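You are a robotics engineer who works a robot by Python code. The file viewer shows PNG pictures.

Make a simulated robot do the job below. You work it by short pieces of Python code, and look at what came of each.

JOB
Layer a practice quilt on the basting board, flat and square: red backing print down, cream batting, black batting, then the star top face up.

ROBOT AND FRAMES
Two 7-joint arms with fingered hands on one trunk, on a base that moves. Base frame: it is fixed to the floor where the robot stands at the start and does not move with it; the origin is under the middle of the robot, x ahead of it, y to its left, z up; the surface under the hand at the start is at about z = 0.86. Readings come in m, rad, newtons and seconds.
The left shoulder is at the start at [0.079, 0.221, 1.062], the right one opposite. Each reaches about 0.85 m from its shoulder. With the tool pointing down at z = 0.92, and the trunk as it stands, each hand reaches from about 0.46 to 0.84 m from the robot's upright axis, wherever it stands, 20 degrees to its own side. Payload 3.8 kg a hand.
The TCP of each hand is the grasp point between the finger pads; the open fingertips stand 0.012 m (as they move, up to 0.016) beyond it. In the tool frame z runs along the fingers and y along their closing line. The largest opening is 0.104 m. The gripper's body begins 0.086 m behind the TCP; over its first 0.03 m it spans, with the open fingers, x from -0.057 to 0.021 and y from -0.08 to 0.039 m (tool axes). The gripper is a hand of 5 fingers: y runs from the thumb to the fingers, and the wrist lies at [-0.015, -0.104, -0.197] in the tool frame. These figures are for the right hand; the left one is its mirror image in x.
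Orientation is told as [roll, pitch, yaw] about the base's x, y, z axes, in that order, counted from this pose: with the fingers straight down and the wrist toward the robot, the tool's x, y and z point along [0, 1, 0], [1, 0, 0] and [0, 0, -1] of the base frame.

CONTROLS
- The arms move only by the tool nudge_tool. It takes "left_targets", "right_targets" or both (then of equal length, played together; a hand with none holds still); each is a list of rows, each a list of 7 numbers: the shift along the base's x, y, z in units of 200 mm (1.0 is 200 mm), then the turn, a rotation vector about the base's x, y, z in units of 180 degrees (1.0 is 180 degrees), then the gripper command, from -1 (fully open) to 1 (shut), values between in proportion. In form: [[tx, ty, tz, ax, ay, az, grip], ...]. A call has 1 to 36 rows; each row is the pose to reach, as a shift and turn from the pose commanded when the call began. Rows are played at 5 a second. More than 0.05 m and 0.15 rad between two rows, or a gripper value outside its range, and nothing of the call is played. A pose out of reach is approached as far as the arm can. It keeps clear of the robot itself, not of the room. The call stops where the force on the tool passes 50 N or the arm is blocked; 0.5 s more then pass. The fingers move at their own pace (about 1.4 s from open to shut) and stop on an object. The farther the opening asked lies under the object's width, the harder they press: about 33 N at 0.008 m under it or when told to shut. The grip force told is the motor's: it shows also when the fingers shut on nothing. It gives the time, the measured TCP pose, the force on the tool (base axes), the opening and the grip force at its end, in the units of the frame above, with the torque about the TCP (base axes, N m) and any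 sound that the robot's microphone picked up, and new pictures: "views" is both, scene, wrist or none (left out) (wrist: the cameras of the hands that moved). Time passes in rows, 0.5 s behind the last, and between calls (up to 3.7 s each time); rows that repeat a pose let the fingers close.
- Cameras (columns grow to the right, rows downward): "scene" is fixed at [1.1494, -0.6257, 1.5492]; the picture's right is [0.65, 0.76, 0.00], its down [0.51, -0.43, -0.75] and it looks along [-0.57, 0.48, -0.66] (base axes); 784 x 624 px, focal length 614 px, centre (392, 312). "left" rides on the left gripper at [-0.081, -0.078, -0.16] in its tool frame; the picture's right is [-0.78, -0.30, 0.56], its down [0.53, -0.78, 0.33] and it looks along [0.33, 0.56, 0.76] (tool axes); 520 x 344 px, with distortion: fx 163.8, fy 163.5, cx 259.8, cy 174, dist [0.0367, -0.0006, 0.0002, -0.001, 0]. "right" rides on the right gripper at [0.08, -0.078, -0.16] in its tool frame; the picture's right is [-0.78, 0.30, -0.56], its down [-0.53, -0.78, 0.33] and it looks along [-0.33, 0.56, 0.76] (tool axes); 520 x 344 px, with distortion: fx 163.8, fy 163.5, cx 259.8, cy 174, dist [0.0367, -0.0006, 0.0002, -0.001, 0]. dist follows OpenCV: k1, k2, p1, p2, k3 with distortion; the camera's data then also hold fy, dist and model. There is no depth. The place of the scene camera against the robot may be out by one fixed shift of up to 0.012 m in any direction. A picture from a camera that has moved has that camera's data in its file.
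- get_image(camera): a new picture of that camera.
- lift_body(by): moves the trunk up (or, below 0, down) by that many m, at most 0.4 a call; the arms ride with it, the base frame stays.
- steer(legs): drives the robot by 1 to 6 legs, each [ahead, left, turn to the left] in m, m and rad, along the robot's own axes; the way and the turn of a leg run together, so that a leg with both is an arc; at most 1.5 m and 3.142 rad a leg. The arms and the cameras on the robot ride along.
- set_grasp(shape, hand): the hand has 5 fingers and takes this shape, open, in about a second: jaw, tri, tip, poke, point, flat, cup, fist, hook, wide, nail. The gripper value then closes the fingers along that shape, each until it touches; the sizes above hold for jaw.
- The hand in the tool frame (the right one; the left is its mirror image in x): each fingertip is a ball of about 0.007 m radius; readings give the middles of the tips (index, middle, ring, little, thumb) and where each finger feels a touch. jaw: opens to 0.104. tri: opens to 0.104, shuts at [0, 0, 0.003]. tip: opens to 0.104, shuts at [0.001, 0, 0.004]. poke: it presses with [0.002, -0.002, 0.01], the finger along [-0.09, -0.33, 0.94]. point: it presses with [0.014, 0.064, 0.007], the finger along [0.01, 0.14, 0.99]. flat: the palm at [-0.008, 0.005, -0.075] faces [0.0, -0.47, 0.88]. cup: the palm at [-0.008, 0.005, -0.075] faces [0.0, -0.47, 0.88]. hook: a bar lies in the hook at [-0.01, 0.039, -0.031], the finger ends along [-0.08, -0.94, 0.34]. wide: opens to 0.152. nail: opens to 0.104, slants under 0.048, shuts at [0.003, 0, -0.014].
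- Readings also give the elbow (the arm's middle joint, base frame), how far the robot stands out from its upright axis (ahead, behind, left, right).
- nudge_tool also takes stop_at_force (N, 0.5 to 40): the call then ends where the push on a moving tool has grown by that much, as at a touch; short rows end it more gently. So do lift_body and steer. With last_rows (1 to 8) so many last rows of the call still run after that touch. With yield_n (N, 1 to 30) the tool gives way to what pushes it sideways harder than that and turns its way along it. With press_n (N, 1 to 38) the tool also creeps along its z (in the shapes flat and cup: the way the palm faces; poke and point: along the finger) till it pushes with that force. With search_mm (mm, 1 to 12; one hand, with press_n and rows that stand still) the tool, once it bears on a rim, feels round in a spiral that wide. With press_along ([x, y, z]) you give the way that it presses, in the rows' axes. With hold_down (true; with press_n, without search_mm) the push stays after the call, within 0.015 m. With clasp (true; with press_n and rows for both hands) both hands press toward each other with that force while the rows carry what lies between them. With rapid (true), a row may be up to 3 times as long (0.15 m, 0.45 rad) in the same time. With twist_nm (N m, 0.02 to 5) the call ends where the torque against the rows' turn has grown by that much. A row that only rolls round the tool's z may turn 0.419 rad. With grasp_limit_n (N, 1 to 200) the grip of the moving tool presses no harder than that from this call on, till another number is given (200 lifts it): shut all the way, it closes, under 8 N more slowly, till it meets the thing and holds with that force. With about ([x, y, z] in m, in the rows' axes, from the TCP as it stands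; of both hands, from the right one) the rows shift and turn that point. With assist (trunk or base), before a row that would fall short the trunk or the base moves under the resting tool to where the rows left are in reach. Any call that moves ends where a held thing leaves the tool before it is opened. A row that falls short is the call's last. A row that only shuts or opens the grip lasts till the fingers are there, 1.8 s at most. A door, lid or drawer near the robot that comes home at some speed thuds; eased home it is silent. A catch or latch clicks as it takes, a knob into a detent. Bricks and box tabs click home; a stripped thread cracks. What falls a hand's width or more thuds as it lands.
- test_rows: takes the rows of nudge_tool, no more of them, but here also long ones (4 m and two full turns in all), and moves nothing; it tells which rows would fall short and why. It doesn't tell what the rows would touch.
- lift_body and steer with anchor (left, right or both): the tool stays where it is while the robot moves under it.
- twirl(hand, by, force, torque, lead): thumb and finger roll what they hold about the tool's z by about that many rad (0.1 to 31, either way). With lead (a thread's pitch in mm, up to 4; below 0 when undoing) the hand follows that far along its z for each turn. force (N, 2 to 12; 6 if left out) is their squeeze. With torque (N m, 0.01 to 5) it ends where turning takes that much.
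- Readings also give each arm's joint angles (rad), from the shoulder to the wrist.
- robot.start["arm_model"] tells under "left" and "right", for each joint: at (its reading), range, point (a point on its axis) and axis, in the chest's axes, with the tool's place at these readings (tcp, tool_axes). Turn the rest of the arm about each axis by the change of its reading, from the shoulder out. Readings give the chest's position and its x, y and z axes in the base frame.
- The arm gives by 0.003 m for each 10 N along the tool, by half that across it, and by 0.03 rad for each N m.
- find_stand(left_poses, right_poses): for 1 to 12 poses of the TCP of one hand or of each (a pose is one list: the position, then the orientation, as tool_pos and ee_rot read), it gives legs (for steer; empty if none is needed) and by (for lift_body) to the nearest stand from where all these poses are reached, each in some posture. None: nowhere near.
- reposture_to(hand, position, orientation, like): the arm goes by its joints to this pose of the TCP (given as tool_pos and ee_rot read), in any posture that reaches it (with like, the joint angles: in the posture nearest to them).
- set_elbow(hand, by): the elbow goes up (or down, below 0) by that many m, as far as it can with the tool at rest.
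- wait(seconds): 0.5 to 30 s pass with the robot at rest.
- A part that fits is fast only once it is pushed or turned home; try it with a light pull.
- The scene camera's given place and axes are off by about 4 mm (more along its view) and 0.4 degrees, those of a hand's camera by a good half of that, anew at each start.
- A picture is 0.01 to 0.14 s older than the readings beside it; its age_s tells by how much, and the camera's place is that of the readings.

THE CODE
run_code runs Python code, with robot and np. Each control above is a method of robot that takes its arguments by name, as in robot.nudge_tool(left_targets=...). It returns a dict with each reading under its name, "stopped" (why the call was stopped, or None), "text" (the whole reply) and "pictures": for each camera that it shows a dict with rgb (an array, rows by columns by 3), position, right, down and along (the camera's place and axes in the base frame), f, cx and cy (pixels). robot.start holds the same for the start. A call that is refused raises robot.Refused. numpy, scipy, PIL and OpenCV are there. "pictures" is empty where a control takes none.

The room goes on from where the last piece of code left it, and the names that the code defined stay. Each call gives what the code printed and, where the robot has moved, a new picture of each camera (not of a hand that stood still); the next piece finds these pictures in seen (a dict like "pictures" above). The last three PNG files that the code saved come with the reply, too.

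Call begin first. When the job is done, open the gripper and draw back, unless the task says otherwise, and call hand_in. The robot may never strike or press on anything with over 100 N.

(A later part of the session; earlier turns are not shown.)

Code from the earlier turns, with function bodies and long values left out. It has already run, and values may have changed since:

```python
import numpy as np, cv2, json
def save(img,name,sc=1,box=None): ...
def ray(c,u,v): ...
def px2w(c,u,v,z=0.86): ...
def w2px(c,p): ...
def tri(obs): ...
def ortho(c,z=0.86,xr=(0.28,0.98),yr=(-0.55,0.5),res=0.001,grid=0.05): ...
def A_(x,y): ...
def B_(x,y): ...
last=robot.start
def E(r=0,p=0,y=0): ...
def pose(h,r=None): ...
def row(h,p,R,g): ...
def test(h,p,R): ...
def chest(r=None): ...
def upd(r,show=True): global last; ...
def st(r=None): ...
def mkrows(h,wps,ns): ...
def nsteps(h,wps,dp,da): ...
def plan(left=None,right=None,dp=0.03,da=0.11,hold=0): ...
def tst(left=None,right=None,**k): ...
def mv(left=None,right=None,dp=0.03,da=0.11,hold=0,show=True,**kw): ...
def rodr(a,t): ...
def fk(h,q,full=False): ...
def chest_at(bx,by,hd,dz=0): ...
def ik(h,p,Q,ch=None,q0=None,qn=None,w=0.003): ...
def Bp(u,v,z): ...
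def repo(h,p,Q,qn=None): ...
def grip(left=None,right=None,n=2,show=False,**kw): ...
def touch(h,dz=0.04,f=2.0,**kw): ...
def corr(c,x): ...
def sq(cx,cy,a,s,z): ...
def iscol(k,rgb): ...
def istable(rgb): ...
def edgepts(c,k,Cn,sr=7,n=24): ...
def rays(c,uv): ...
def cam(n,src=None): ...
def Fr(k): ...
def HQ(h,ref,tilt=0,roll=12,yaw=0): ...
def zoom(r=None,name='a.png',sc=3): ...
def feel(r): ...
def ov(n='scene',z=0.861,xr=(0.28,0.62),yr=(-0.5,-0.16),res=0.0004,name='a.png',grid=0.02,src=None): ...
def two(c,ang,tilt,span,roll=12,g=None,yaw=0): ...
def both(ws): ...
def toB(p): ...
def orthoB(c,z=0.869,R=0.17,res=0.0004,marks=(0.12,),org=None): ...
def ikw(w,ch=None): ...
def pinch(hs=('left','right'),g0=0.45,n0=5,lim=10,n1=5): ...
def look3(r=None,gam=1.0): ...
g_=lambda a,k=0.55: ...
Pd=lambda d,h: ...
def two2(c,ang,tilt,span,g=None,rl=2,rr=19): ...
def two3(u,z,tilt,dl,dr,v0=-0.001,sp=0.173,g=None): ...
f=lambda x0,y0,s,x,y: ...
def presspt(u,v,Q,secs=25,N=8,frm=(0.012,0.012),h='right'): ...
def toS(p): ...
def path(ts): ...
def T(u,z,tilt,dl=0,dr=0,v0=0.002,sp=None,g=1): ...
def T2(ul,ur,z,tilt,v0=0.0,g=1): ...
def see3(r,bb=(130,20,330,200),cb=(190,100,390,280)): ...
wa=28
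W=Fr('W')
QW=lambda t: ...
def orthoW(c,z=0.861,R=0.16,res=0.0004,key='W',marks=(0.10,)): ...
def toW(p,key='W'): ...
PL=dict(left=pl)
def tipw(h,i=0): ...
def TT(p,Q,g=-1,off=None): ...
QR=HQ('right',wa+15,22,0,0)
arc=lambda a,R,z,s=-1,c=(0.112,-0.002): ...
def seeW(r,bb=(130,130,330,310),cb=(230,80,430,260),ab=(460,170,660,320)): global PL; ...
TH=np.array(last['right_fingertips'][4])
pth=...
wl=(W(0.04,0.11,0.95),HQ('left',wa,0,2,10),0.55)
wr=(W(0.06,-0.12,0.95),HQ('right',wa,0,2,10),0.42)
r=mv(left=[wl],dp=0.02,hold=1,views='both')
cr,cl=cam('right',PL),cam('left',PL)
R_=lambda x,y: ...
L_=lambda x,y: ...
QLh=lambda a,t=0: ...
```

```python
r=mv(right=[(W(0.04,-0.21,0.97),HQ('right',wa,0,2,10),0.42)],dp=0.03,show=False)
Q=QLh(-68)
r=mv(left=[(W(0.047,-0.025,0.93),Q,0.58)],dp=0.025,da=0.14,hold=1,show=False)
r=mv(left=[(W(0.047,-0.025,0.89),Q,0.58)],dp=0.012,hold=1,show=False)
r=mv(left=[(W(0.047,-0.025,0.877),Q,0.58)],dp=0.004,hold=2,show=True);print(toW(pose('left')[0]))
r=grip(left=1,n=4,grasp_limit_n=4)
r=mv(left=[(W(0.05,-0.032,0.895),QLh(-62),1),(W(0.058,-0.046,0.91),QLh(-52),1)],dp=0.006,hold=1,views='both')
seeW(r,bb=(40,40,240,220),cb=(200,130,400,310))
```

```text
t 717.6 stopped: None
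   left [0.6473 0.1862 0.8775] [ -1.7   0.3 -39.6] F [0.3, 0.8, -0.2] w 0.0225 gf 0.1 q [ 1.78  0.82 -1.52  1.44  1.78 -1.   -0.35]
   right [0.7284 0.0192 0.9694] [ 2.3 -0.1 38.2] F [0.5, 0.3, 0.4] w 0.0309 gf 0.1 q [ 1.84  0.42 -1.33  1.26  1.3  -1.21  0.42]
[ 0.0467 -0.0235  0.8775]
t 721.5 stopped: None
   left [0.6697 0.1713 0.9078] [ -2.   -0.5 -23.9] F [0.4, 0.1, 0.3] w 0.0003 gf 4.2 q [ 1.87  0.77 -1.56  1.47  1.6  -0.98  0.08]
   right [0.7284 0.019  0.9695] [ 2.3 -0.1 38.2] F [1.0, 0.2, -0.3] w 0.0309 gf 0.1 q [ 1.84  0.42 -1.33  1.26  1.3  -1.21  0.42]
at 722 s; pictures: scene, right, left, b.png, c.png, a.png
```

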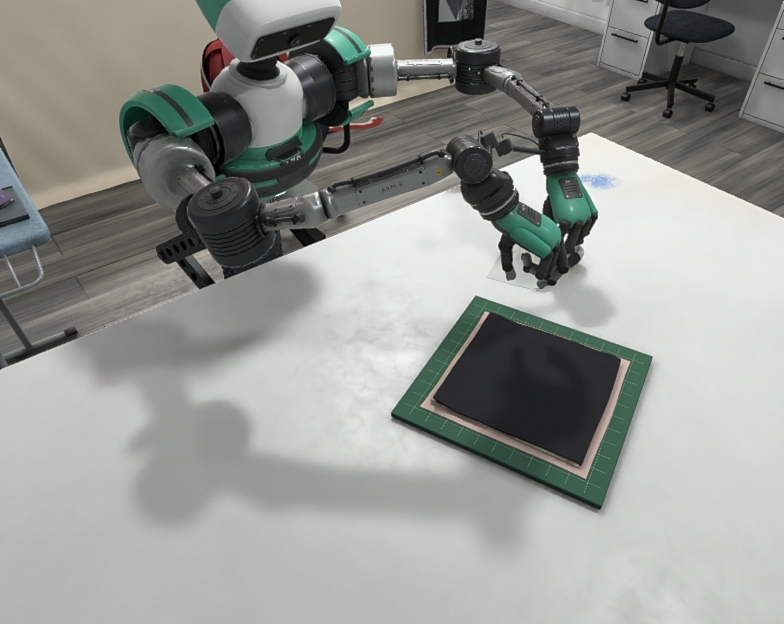

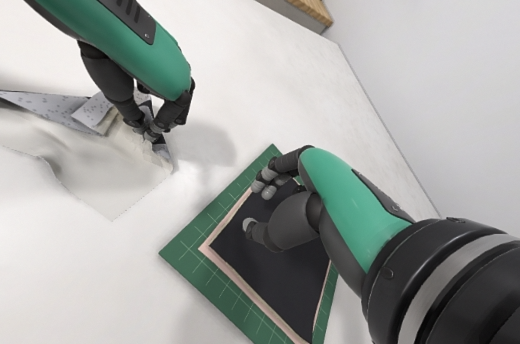

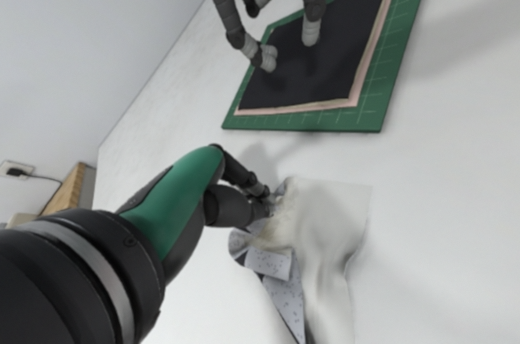

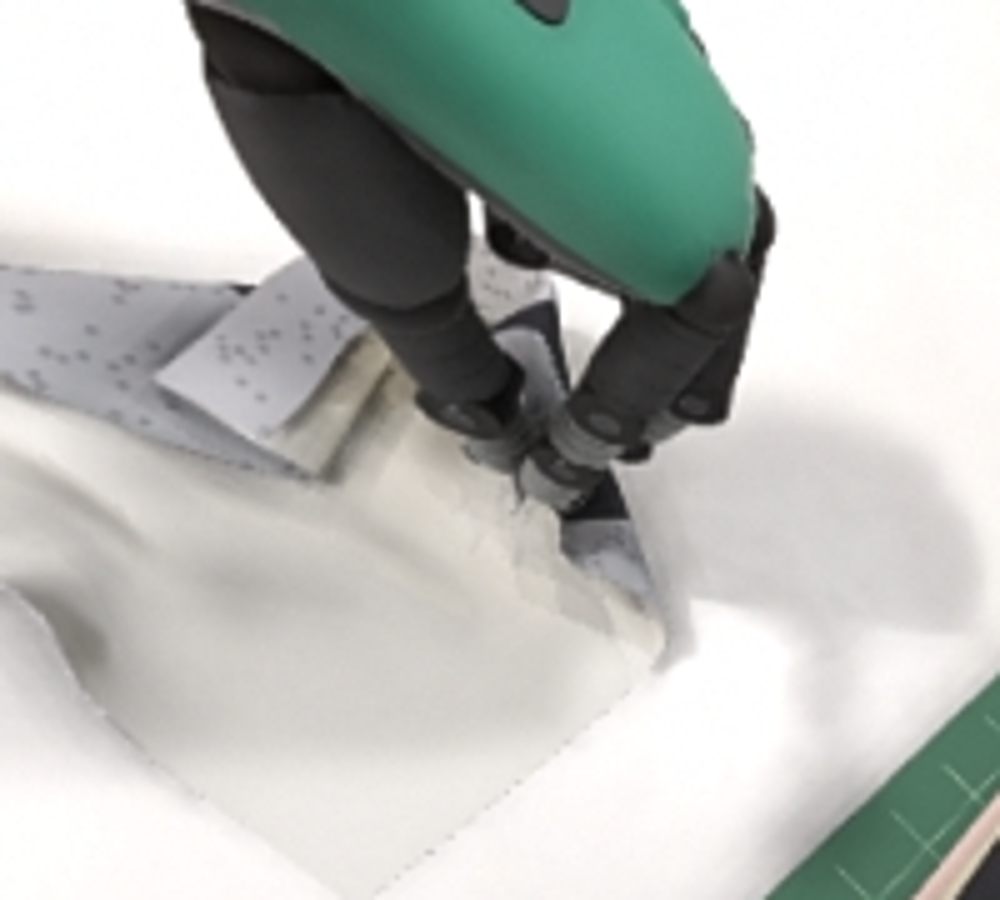

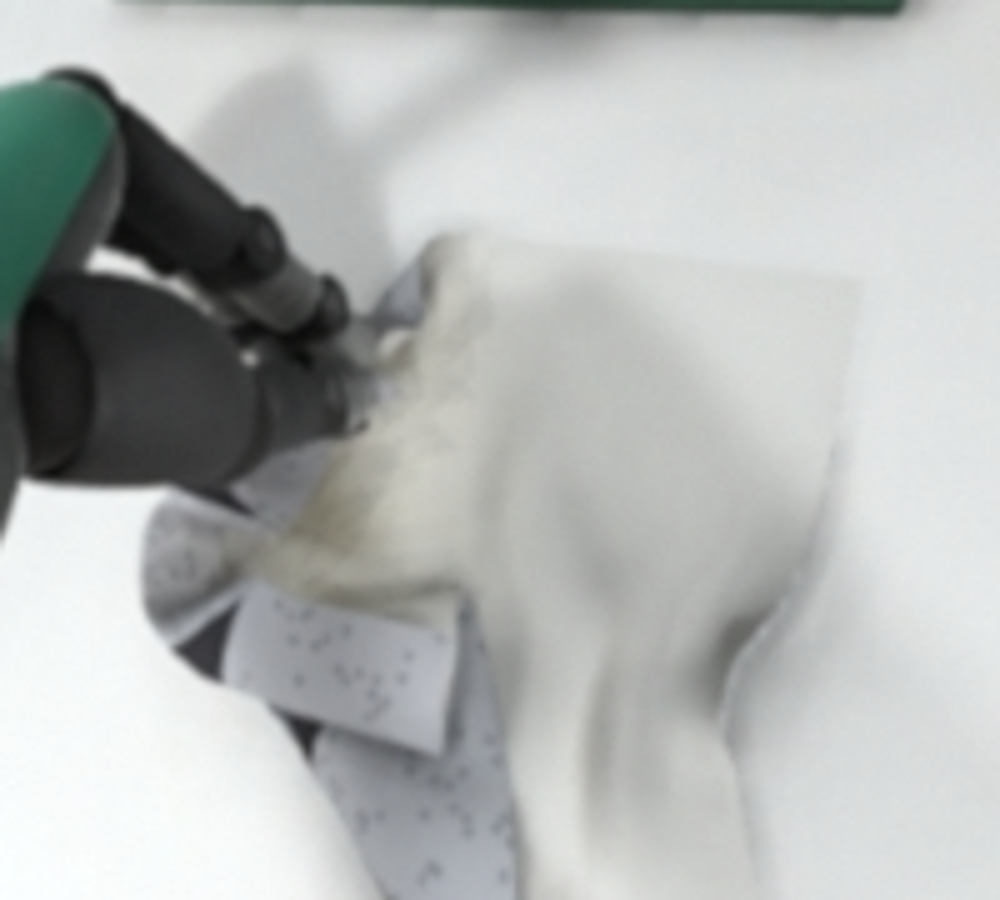

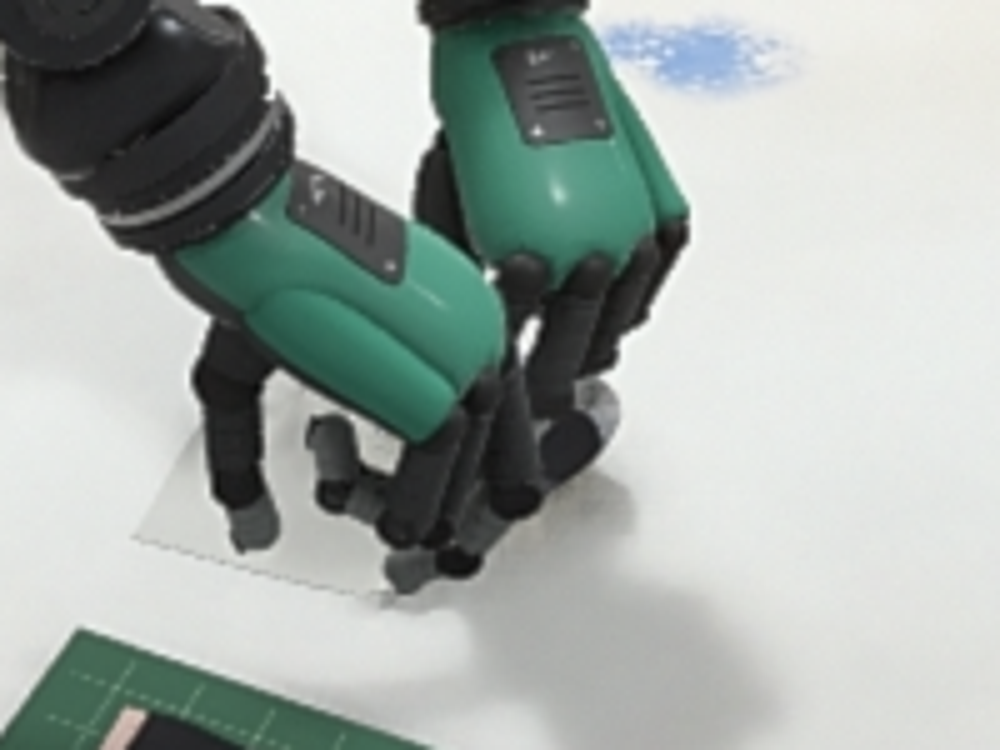

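```python
r=mv(left=[(W(0.08,-0.062,0.915),QLh(-38),1),(W(0.105,-0.072,0.905),QLh(-22),1),(W(0.125,-0.078,0.888),QLh(-8),1)],dp=0.007,hold=1,views='both')
save(r['pictures']['left']['rgb'],'d.png',4,(180,130,440,340))
r=grip(left=0.5,n=3)
r=mv(left=[(W(0.128,-0.078,0.91),QLh(-8),0.5),(W(0.10,0.03,0.96),QLh(-8),0.5),(W(0.06,0.11,0.96),QLh(-10),0.5)],dp=0.02,hold=0,show=False)
r=mv(right=[(W(0.06,-0.12,0.96),HQ('right',wa,0,2,10),0.42)],hold=1,views='both')
seeW(r,bb=(50,100,270,290),cb=(250,80,470,280))
```

```text
t 724.8 stopped: None
   left [0.7398 0.1749 0.8886] [-2.2  0.2 19.8] F [-0.2, 0.1, -1.1] w 0.0003 gf 3.9 q [ 1.94  0.48 -1.73  1.22  1.2  -1.1   1.01]
   right [0.7283 0.0193 0.9695] [ 2.3 -0.1 38.2] F [-0.4, -0.4, 0.6] w 0.0309 gf 0.0 q [ 1.84  0.42 -1.33  1.27  1.3  -1.22  0.42]
t 730.9 stopped: None
   left [0.5969 0.3101 0.9611] [-2.1  0.3 17.8] F [0.3, -0.6, 0.2] w 0.0258 gf 0.1 q [ 2.06  1.12 -1.64  1.76  1.29 -1.22  0.81]
   right [0.7045 0.1075 0.9623] [ 1.9 -0.2 37.7] F [1.3, 1.2, 0.3] w 0.0309 gf 0.0 q [ 1.84  0.16 -1.35  1.1   1.21 -1.2   0.53]
at 731 s; pictures: scene, right, left, b.png, c.png, a.png
```

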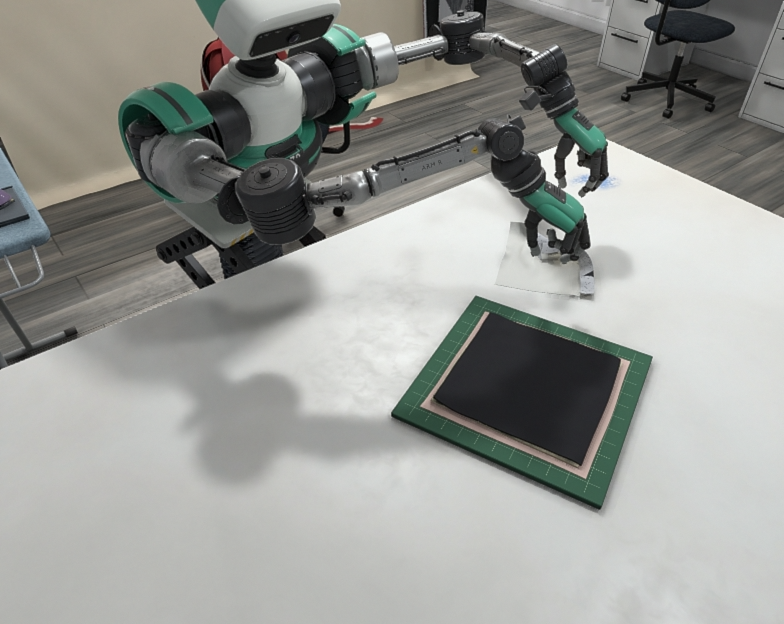

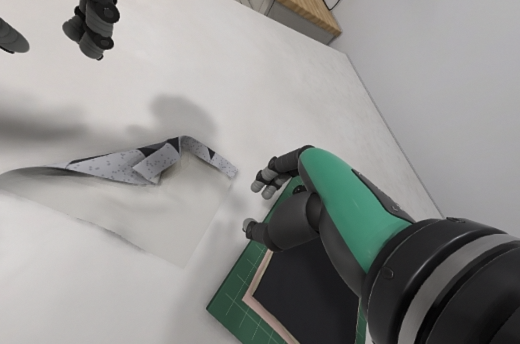

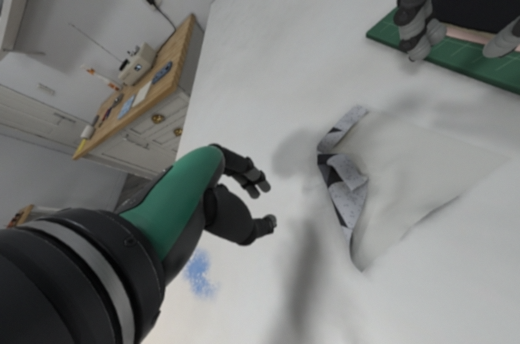

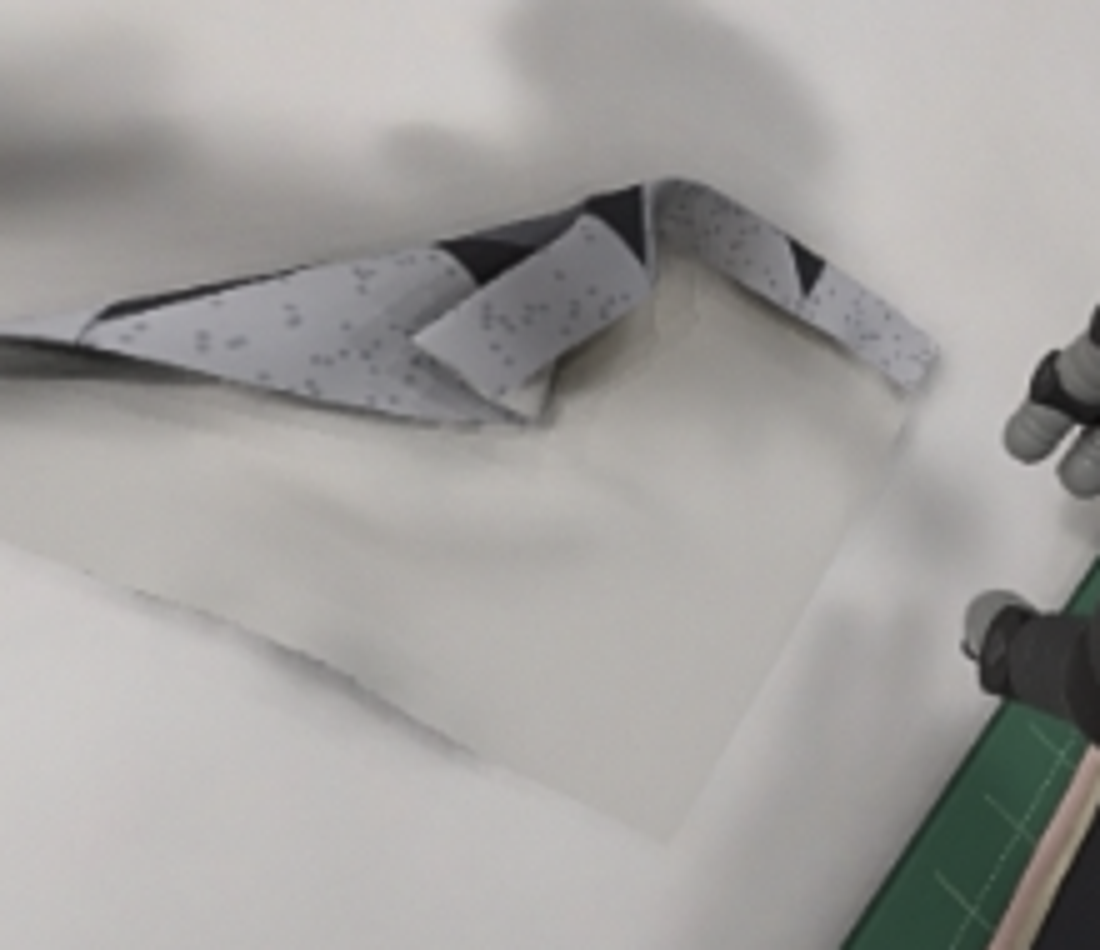

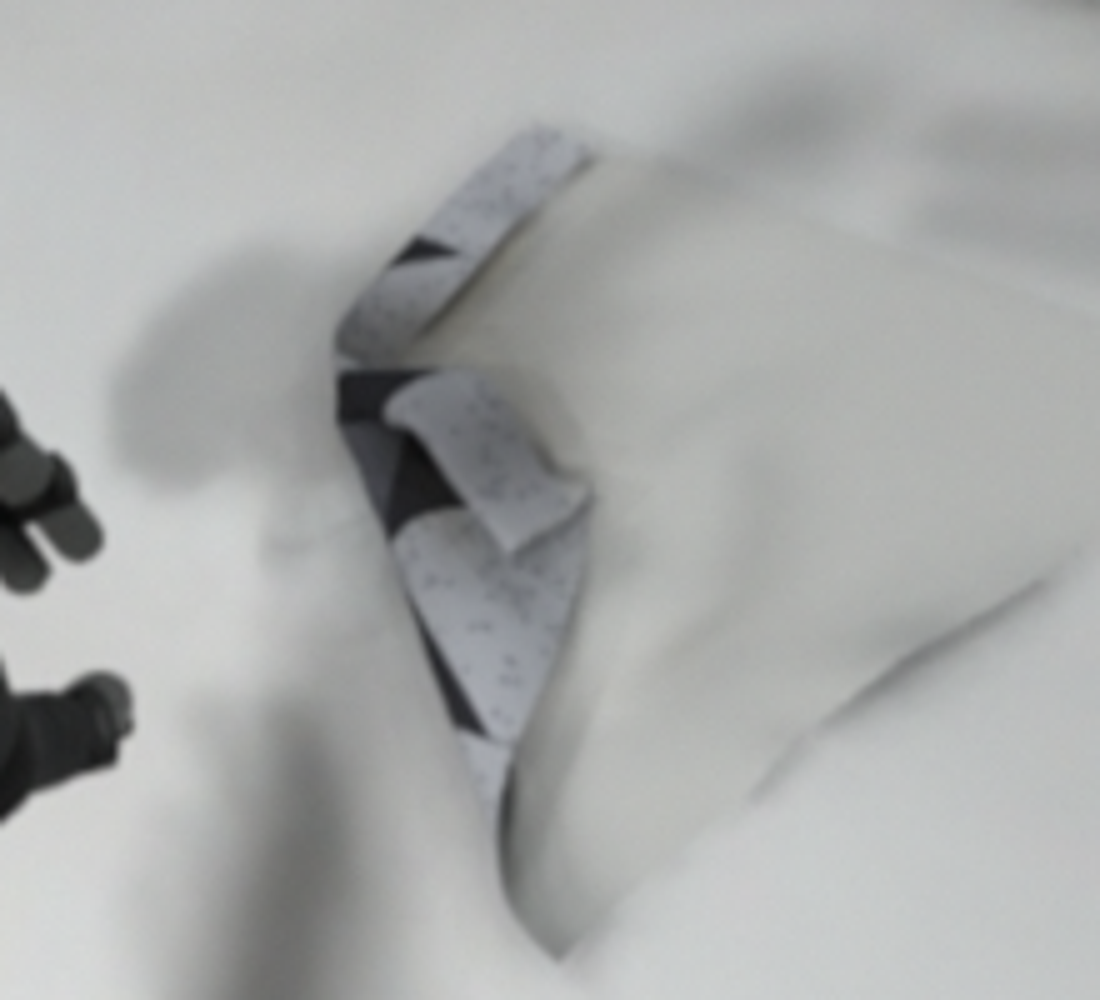

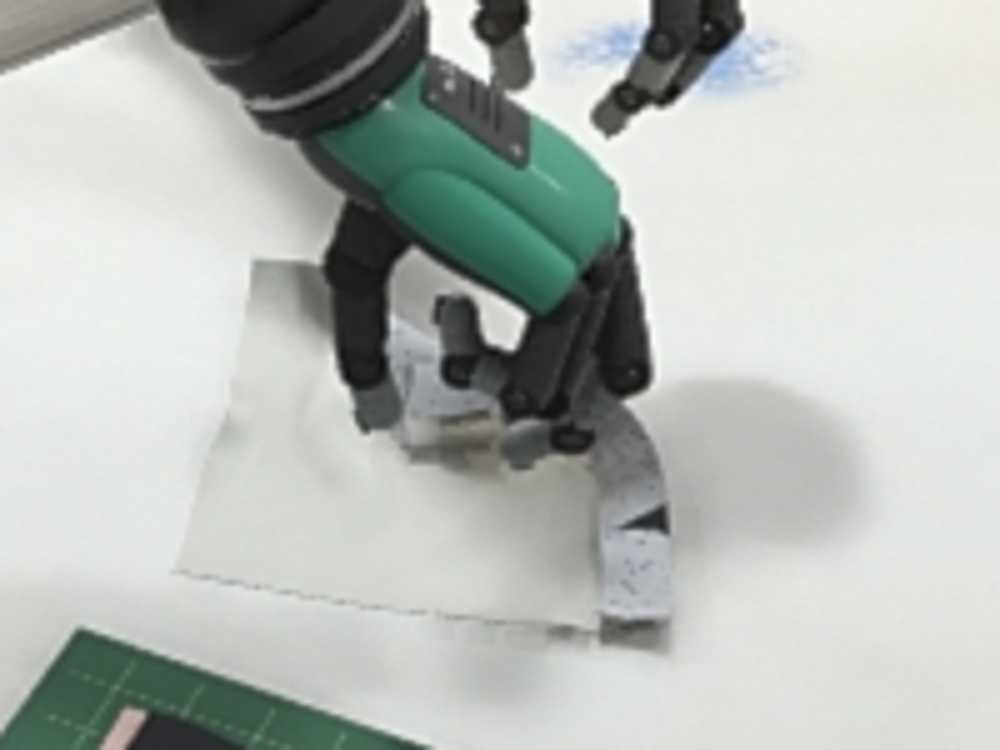

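```python
cr,cl=cam('right',PL),cam('left',PL)
R_=lambda x,y:(cr,x/5+50,y/5+100);L_=lambda x,y:(cl,x/5+250,y/5+80)
for n,a,b in [('L tip',(503,402),(573,505)),('L crease end',(412,340),(513,552)),('L edge/black',(650,280),(440,372)),('L crease/black',(585,213),(385,410)),('valley end',(540,422),(592,488)),('R star tip',(806,296),(460,255)),('R corner',(908,392),(595,152)),('R crease end',(938,348),(535,124))]:
    p,e=tri([R_(*a),L_(*b)]);print(n,toW(p),np.round(e,4))
cs=cam('scene',PL);S_=lambda x,y:(cs,x/5+460,y/5+170)
for n,a,b in [('R star tip',(806,296),(617,527)),('R corner',(908,392),(603,615)),('R crease end',(938,348),(670,615)),('NR',(667,843),(177,571))]:
    p,e=tri([R_(*a),S_(*b)]);print(n,toW(p),np.round(e,4))
save(orthoW(cr,z=0.865,R=0.16,res=0.00035),'b.png');save(orthoW(cl,z=0.865,R=0.16,res=0.00035),'c.png')
```

```text
L tip [ 0.037  -0.0051  0.8673] [0.0002 0.0002]
L crease end [0.0329 0.0166 0.8808] [0.0001 0.0001]
L edge/black [ 0.0874 -0.0074  0.8778] [0.001 0.001]
L crease/black [0.0832 0.0137 0.8921] [0. 0.]
valley end [ 0.0403 -0.0138  0.8587] [0.0001 0.0001]
R star tip [ 0.1223 -0.0421  0.8671] [0.0004 0.0004]
R corner [ 0.1205 -0.0905  0.8649] [0.0001 0.0001]
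R crease end [ 0.1432 -0.0894  0.8653] [0. 0.]
R star tip [ 0.1204 -0.0422  0.8721] [0.0005 0.0005]
R corner [ 0.1219 -0.0896  0.8671] [0.0024 0.0024]
R crease end [ 0.1428 -0.0877  0.8715] [0.0033 0.0033]
NR [-0.0235 -0.1125  0.8614] [0.0016 0.0016]
at 731 s; pictures: b.png, c.png
```

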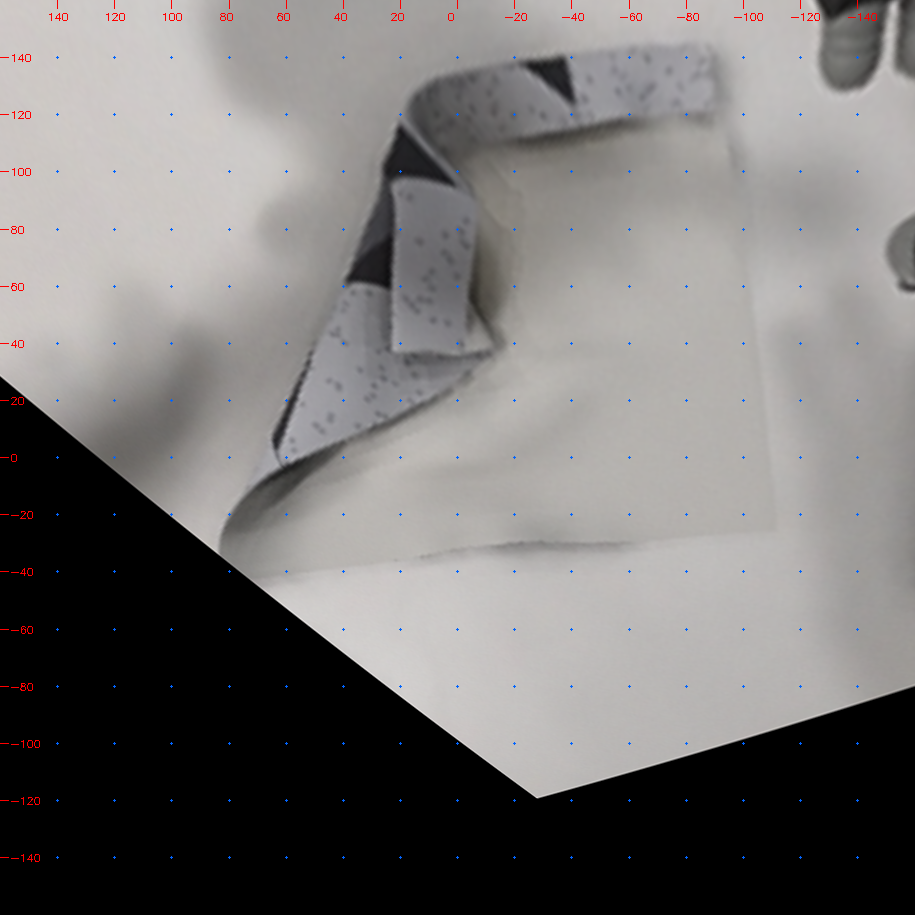

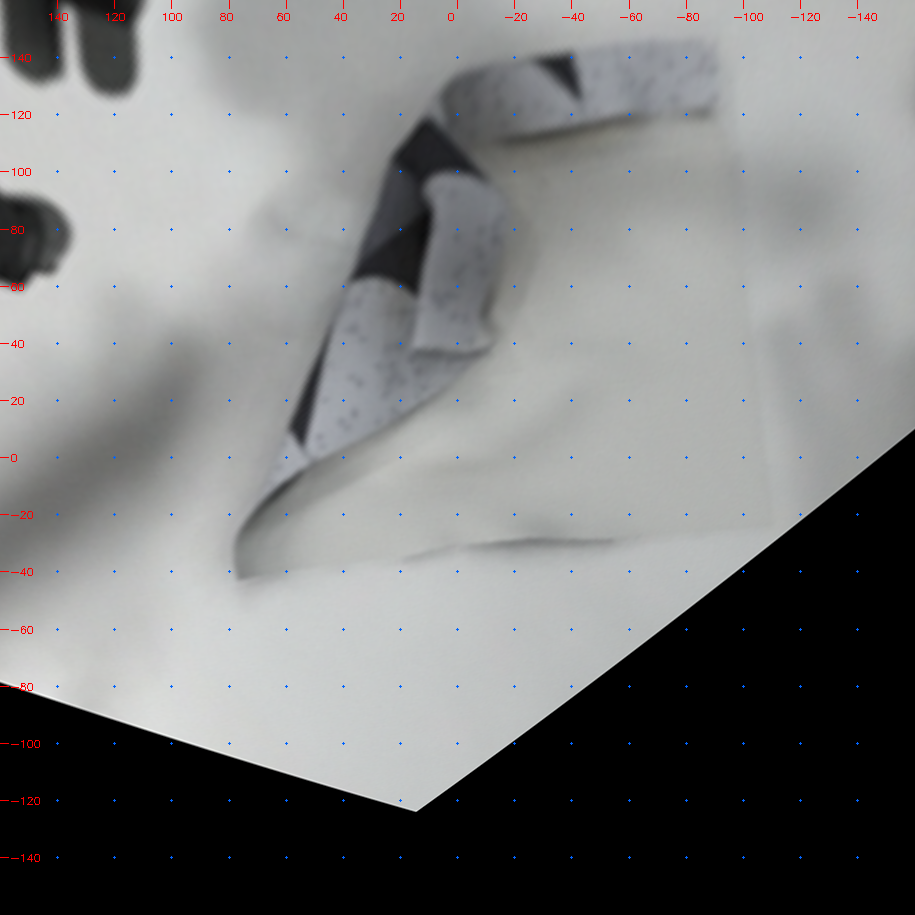

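```python
QRh=lambda a,t=0:HQ('right',wa+a,t,2,0)
for a in (85,75,65,55):
    t=tst(right=[(W(0.055,0.005,0.95),QRh(a),0.45),(W(0.055,0.005,0.879),QRh(a),0.45),(W(0.075,0.04,0.92),QRh(a/2),1),(W(0.108,0.06,0.888),QRh(15),1)],dp=0.04,da=0.2);print(a,t)
    if t.startswith('every'): break
```

```text
85 right hand would fall short: row 5, 6, 7, 8, 9, 10, 11, 12, 13, 14, 15, 16 (row 5: the arm is stretched; short by 0.005 m and 0.052 rad; no clear posture reaches the last pose from here; it does with the base 0.1 m ahead and 0.0 to the left; it does with the tool turned by [0.349, -0.384, -0.017] rad about the base axes; with assist the robot looks for a place from which the rows are in reach)
75 right hand would fall short: row 5, 6, 7, 8, 9, 10, 11, 12, 13, 14 (row 5: the arm is stretched; short by 0.009 m and 0.07 rad; no clear posture reaches the last pose from here; it does with the base 0.1 m ahead and 0.0 to the left; it does with the tool turned by [0.349, -0.384, -0.017] rad about the base axes; with assist the robot looks for a place from which the rows are in reach)
65 right hand would fall short: row 5, 6, 7, 8, 11, 12 (row 5: joint 2 at its end (1 is at the shoulder); short by 0.014 m and 0.105 rad; no clear posture reaches the last pose from here; it does with the base 0.1 m ahead and 0.0 to the left; it does with the tool turned by [0.349, -0.384, -0.017] rad about the base axes; with assist the robot looks for a place from which the rows are in reach)
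55 right hand would fall short: row 10, 11 (row 10: joint 2 at its end (1 is at the shoulder); short by 0.018 m and 0.07 rad; no clear posture reaches the last pose from here; it does with the base 0.1 m ahead and 0.0 to the left; it does with the tool turned by [0.349, -0.384, -0.017] rad about the base axes; with assist the robot looks for a place from which the rows are in reach)
at 731 s; pictures: scene
```

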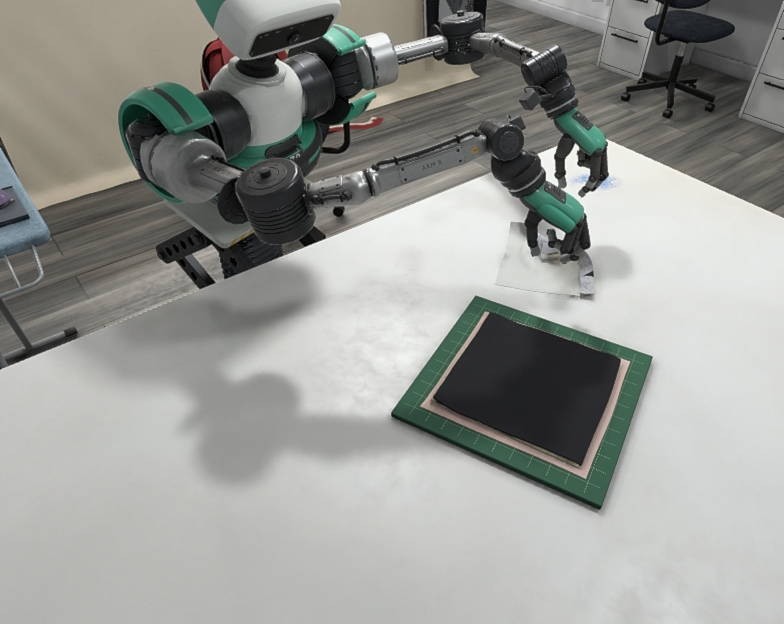

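```python
for a in (85,75,65,55):
    t=tst(left=[(W(0.055,0.005,0.95),QLh(a),0.45),(W(0.055,0.005,0.879),QLh(a),0.45),(W(0.075,0.04,0.92),QLh(a/2),1),(W(0.108,0.06,0.888),QLh(12),1)],dp=0.04,da=0.2);print(a,t)
    if t.startswith('every'): break
```

```text
85 left hand would fall short: row 9, 10, 11, 12 (row 9: the arm would meet the other arm; short by 0.007 m and 0.105 rad; another posture of the arm reaches the last pose; with assist the robot looks for a place from which the rows are in reach)
75 left hand would fall short: row 8, 9, 10, 11 (row 8: the arm would meet the other arm; short by 0.005 m and 0.07 rad; another posture of the arm reaches the last pose; with assist the robot looks for a place from which the rows are in reach)
65 left hand would fall short: row 8, 9 (row 8: the arm would meet the other arm; short by 0.036 m and 0.017 rad; another posture of the arm reaches the last pose; with assist the robot looks for a place from which the rows are in reach)
55 every row is in reach
at 731 s; pictures: scene
```

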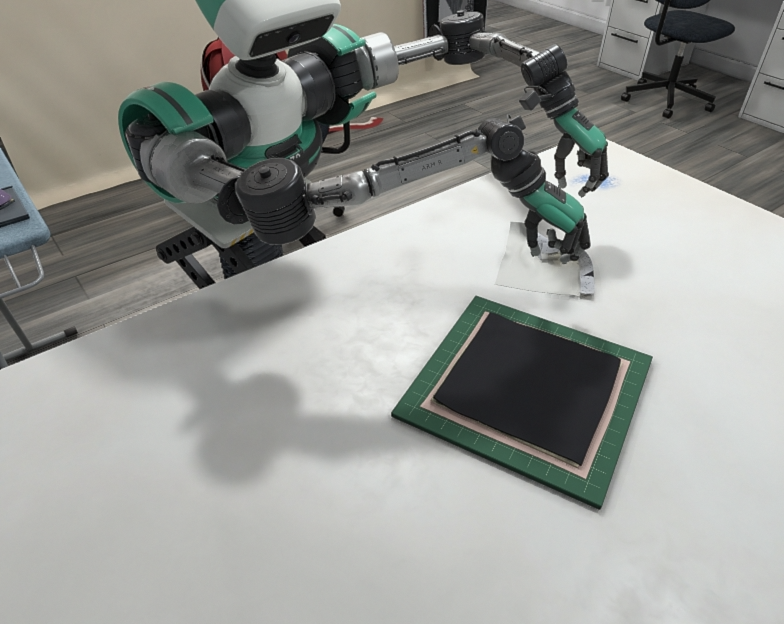

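```python
r=mv(right=[(W(0.0,-0.33,0.99),HQ('right',wa,0,2,0),0.42)],dp=0.03,show=False)
for a in (85,75,65,55):
    t=tst(left=[(W(0.055,0.005,0.95),QLh(a),0.45),(W(0.055,0.005,0.879),QLh(a),0.45),(W(0.075,0.04,0.92),QLh(a/2),1),(W(0.108,0.06,0.888),QLh(12),1)],dp=0.04,da=0.2);print(a,t)
    if t.startswith('every'): break
A=a
r=mv(left=[(W(0.055,0.005,0.935),QLh(A),0.45)],dp=0.025,da=0.14,hold=1,show=True);print(r['left_elbow'])
r=mv(left=[(W(0.055,0.005,0.90),QLh(A),0.45)],dp=0.012,hold=1,views='both')
seeW(r,bb=(40,20,240,200),cb=(200,130,400,310))
```

```text
85 every row is in reach
t 736.1 stopped: None
   left [0.6436 0.2152 0.9334] [ -1.8  -0.2 113.3] F [-0.5, -0.1, 0.4] w 0.0273 gf 0.0 q [ 2.07  0.23 -1.91  0.98  1.49 -1.97  2.38]
   right [ 0.7506 -0.1047  0.9911] [ 1.8  0.1 28.1] F [0.0, -0.1, -0.2] w 0.0309 gf 0.1 q [ 1.81  0.69 -1.26  1.41  1.28 -1.29  0.44]
[0.3579, 0.2338, 1.145]
t 737.4 stopped: None
   left [0.6387 0.2163 0.9005] [ -2.3  -0.1 112.7] F [-0.1, 0.8, -0.5] w 0.0273 gf 0.0 q [ 2.07  0.25 -2.    1.05  1.54 -1.88  2.44]
   right [ 0.7505 -0.1045  0.9911] [ 1.8  0.1 28.1] F [0.2, 0.4, 0.4] w 0.0309 gf 0.0 q [ 1.81  0.69 -1.25  1.41  1.28 -1.3   0.44]
at 737 s; pictures: scene, right, left, b.png, c.png, a.png
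```

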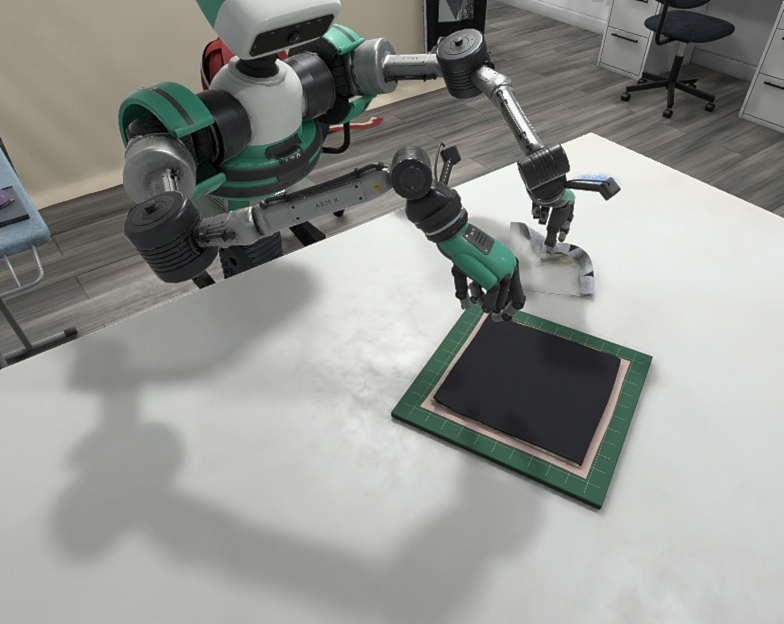

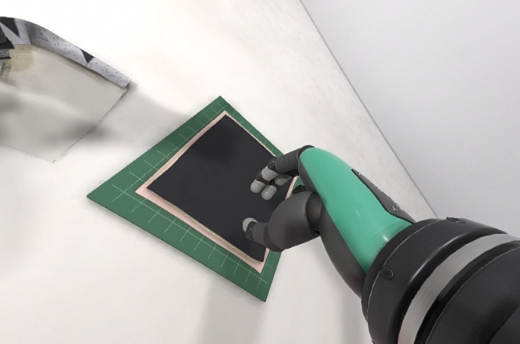

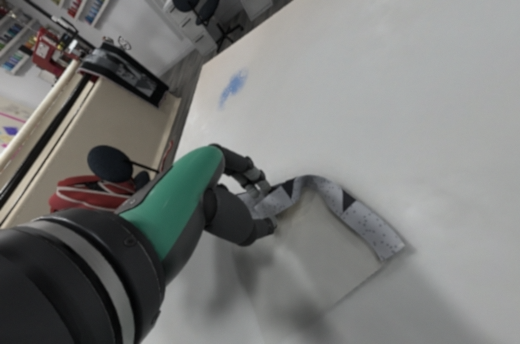

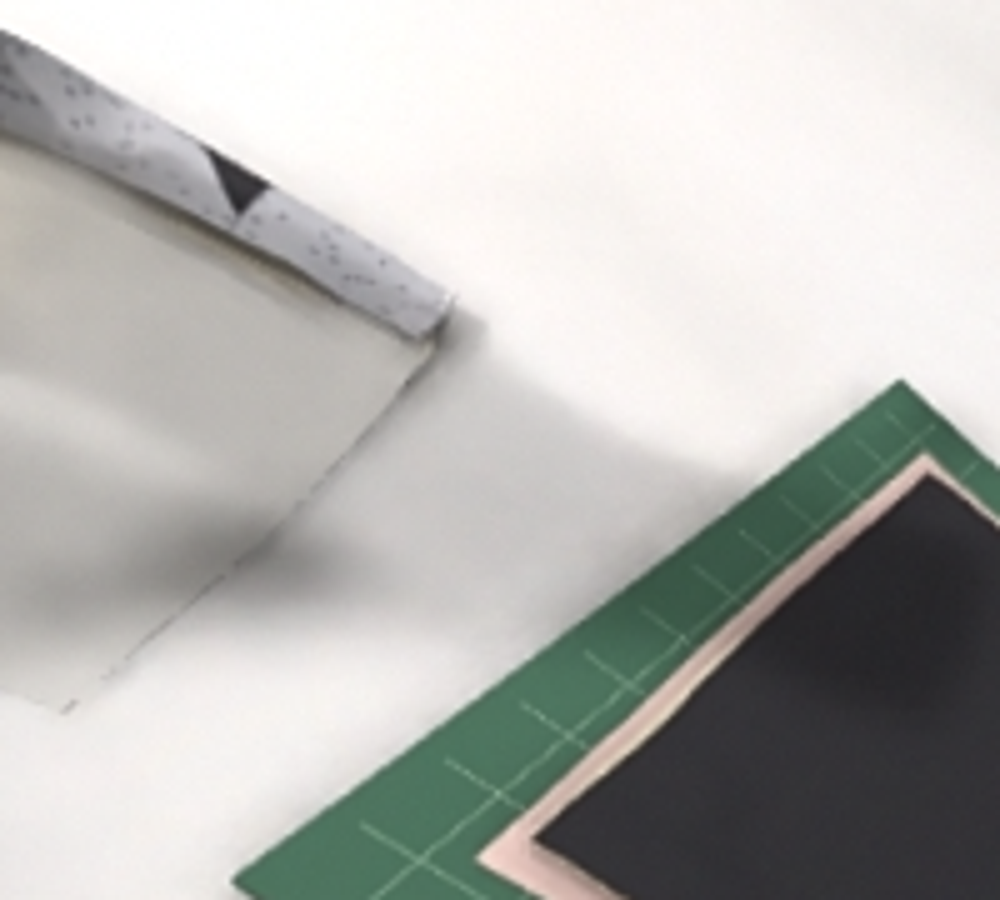

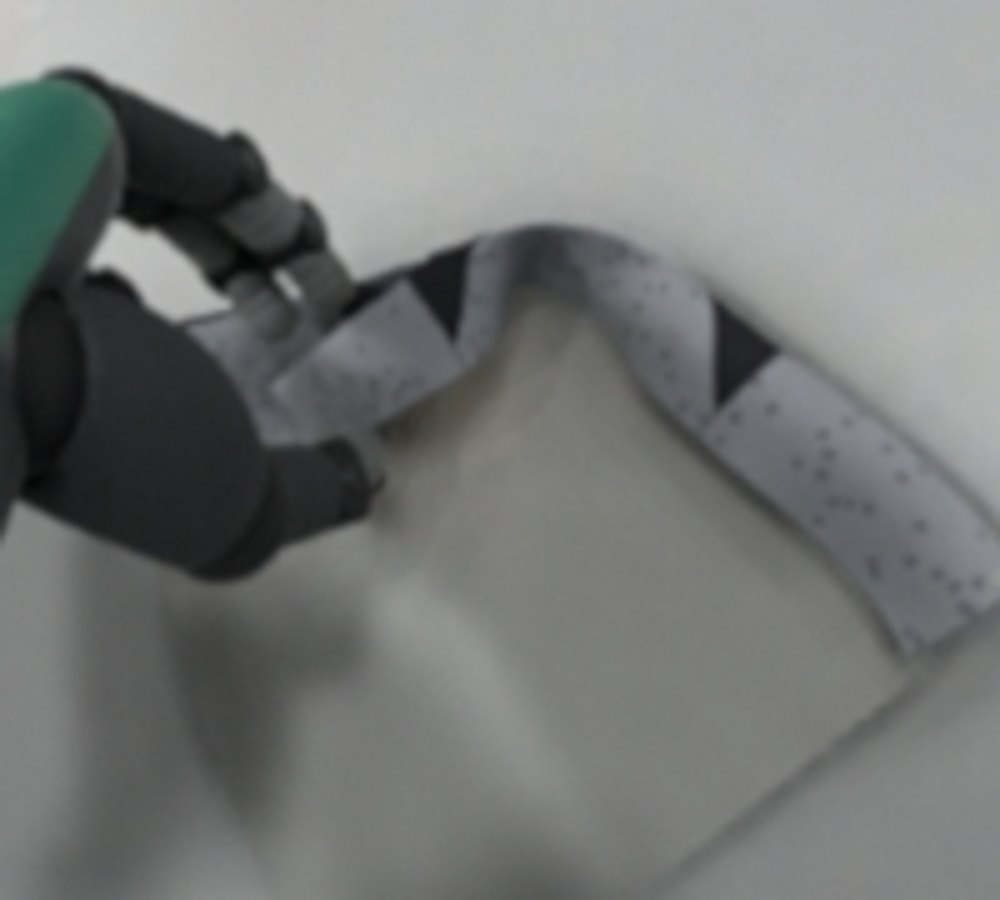

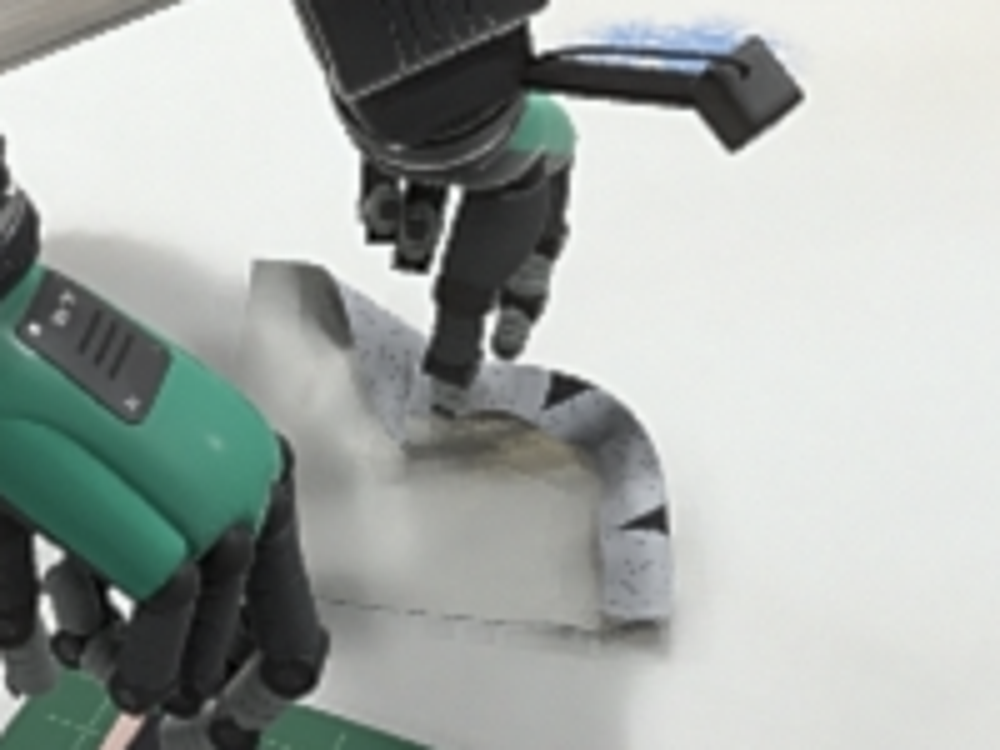

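```python
r=mv(left=[(W(0.056,0.006,0.882),QLh(A),0.45)],dp=0.005,hold=1,show=False);print(toW(pose('left')[0]))
r=grip(left=1,n=4,grasp_limit_n=4)
r=mv(left=[(W(0.058,0.015,0.905),QLh(75),1),(W(0.066,0.035,0.925),QLh(58),1),(W(0.08,0.05,0.922),QLh(40),1)],dp=0.007,hold=1,views='both')
seeW(r,bb=(0,0,200,180),cb=(200,130,440,330))
```

```text
[0.0553 0.005  0.8814]
t 743.3 stopped: None
   left [0.6422 0.2657 0.9216] [-2.   0.1 68. ] F [0.5, 0.2, 0.1] w 0.0 gf 3.9 q [ 2.22  0.61 -2.02  1.5   1.29 -1.52  1.84]
   right [ 0.7501 -0.1043  0.9913] [ 1.8  0.1 28.1] F [-0.1, -0.1, -0.7] w 0.0309 gf 0.0 q [ 1.82  0.69 -1.25  1.41  1.28 -1.3   0.44]
at 744 s; pictures: scene, left, b.png, c.png, a.png
```

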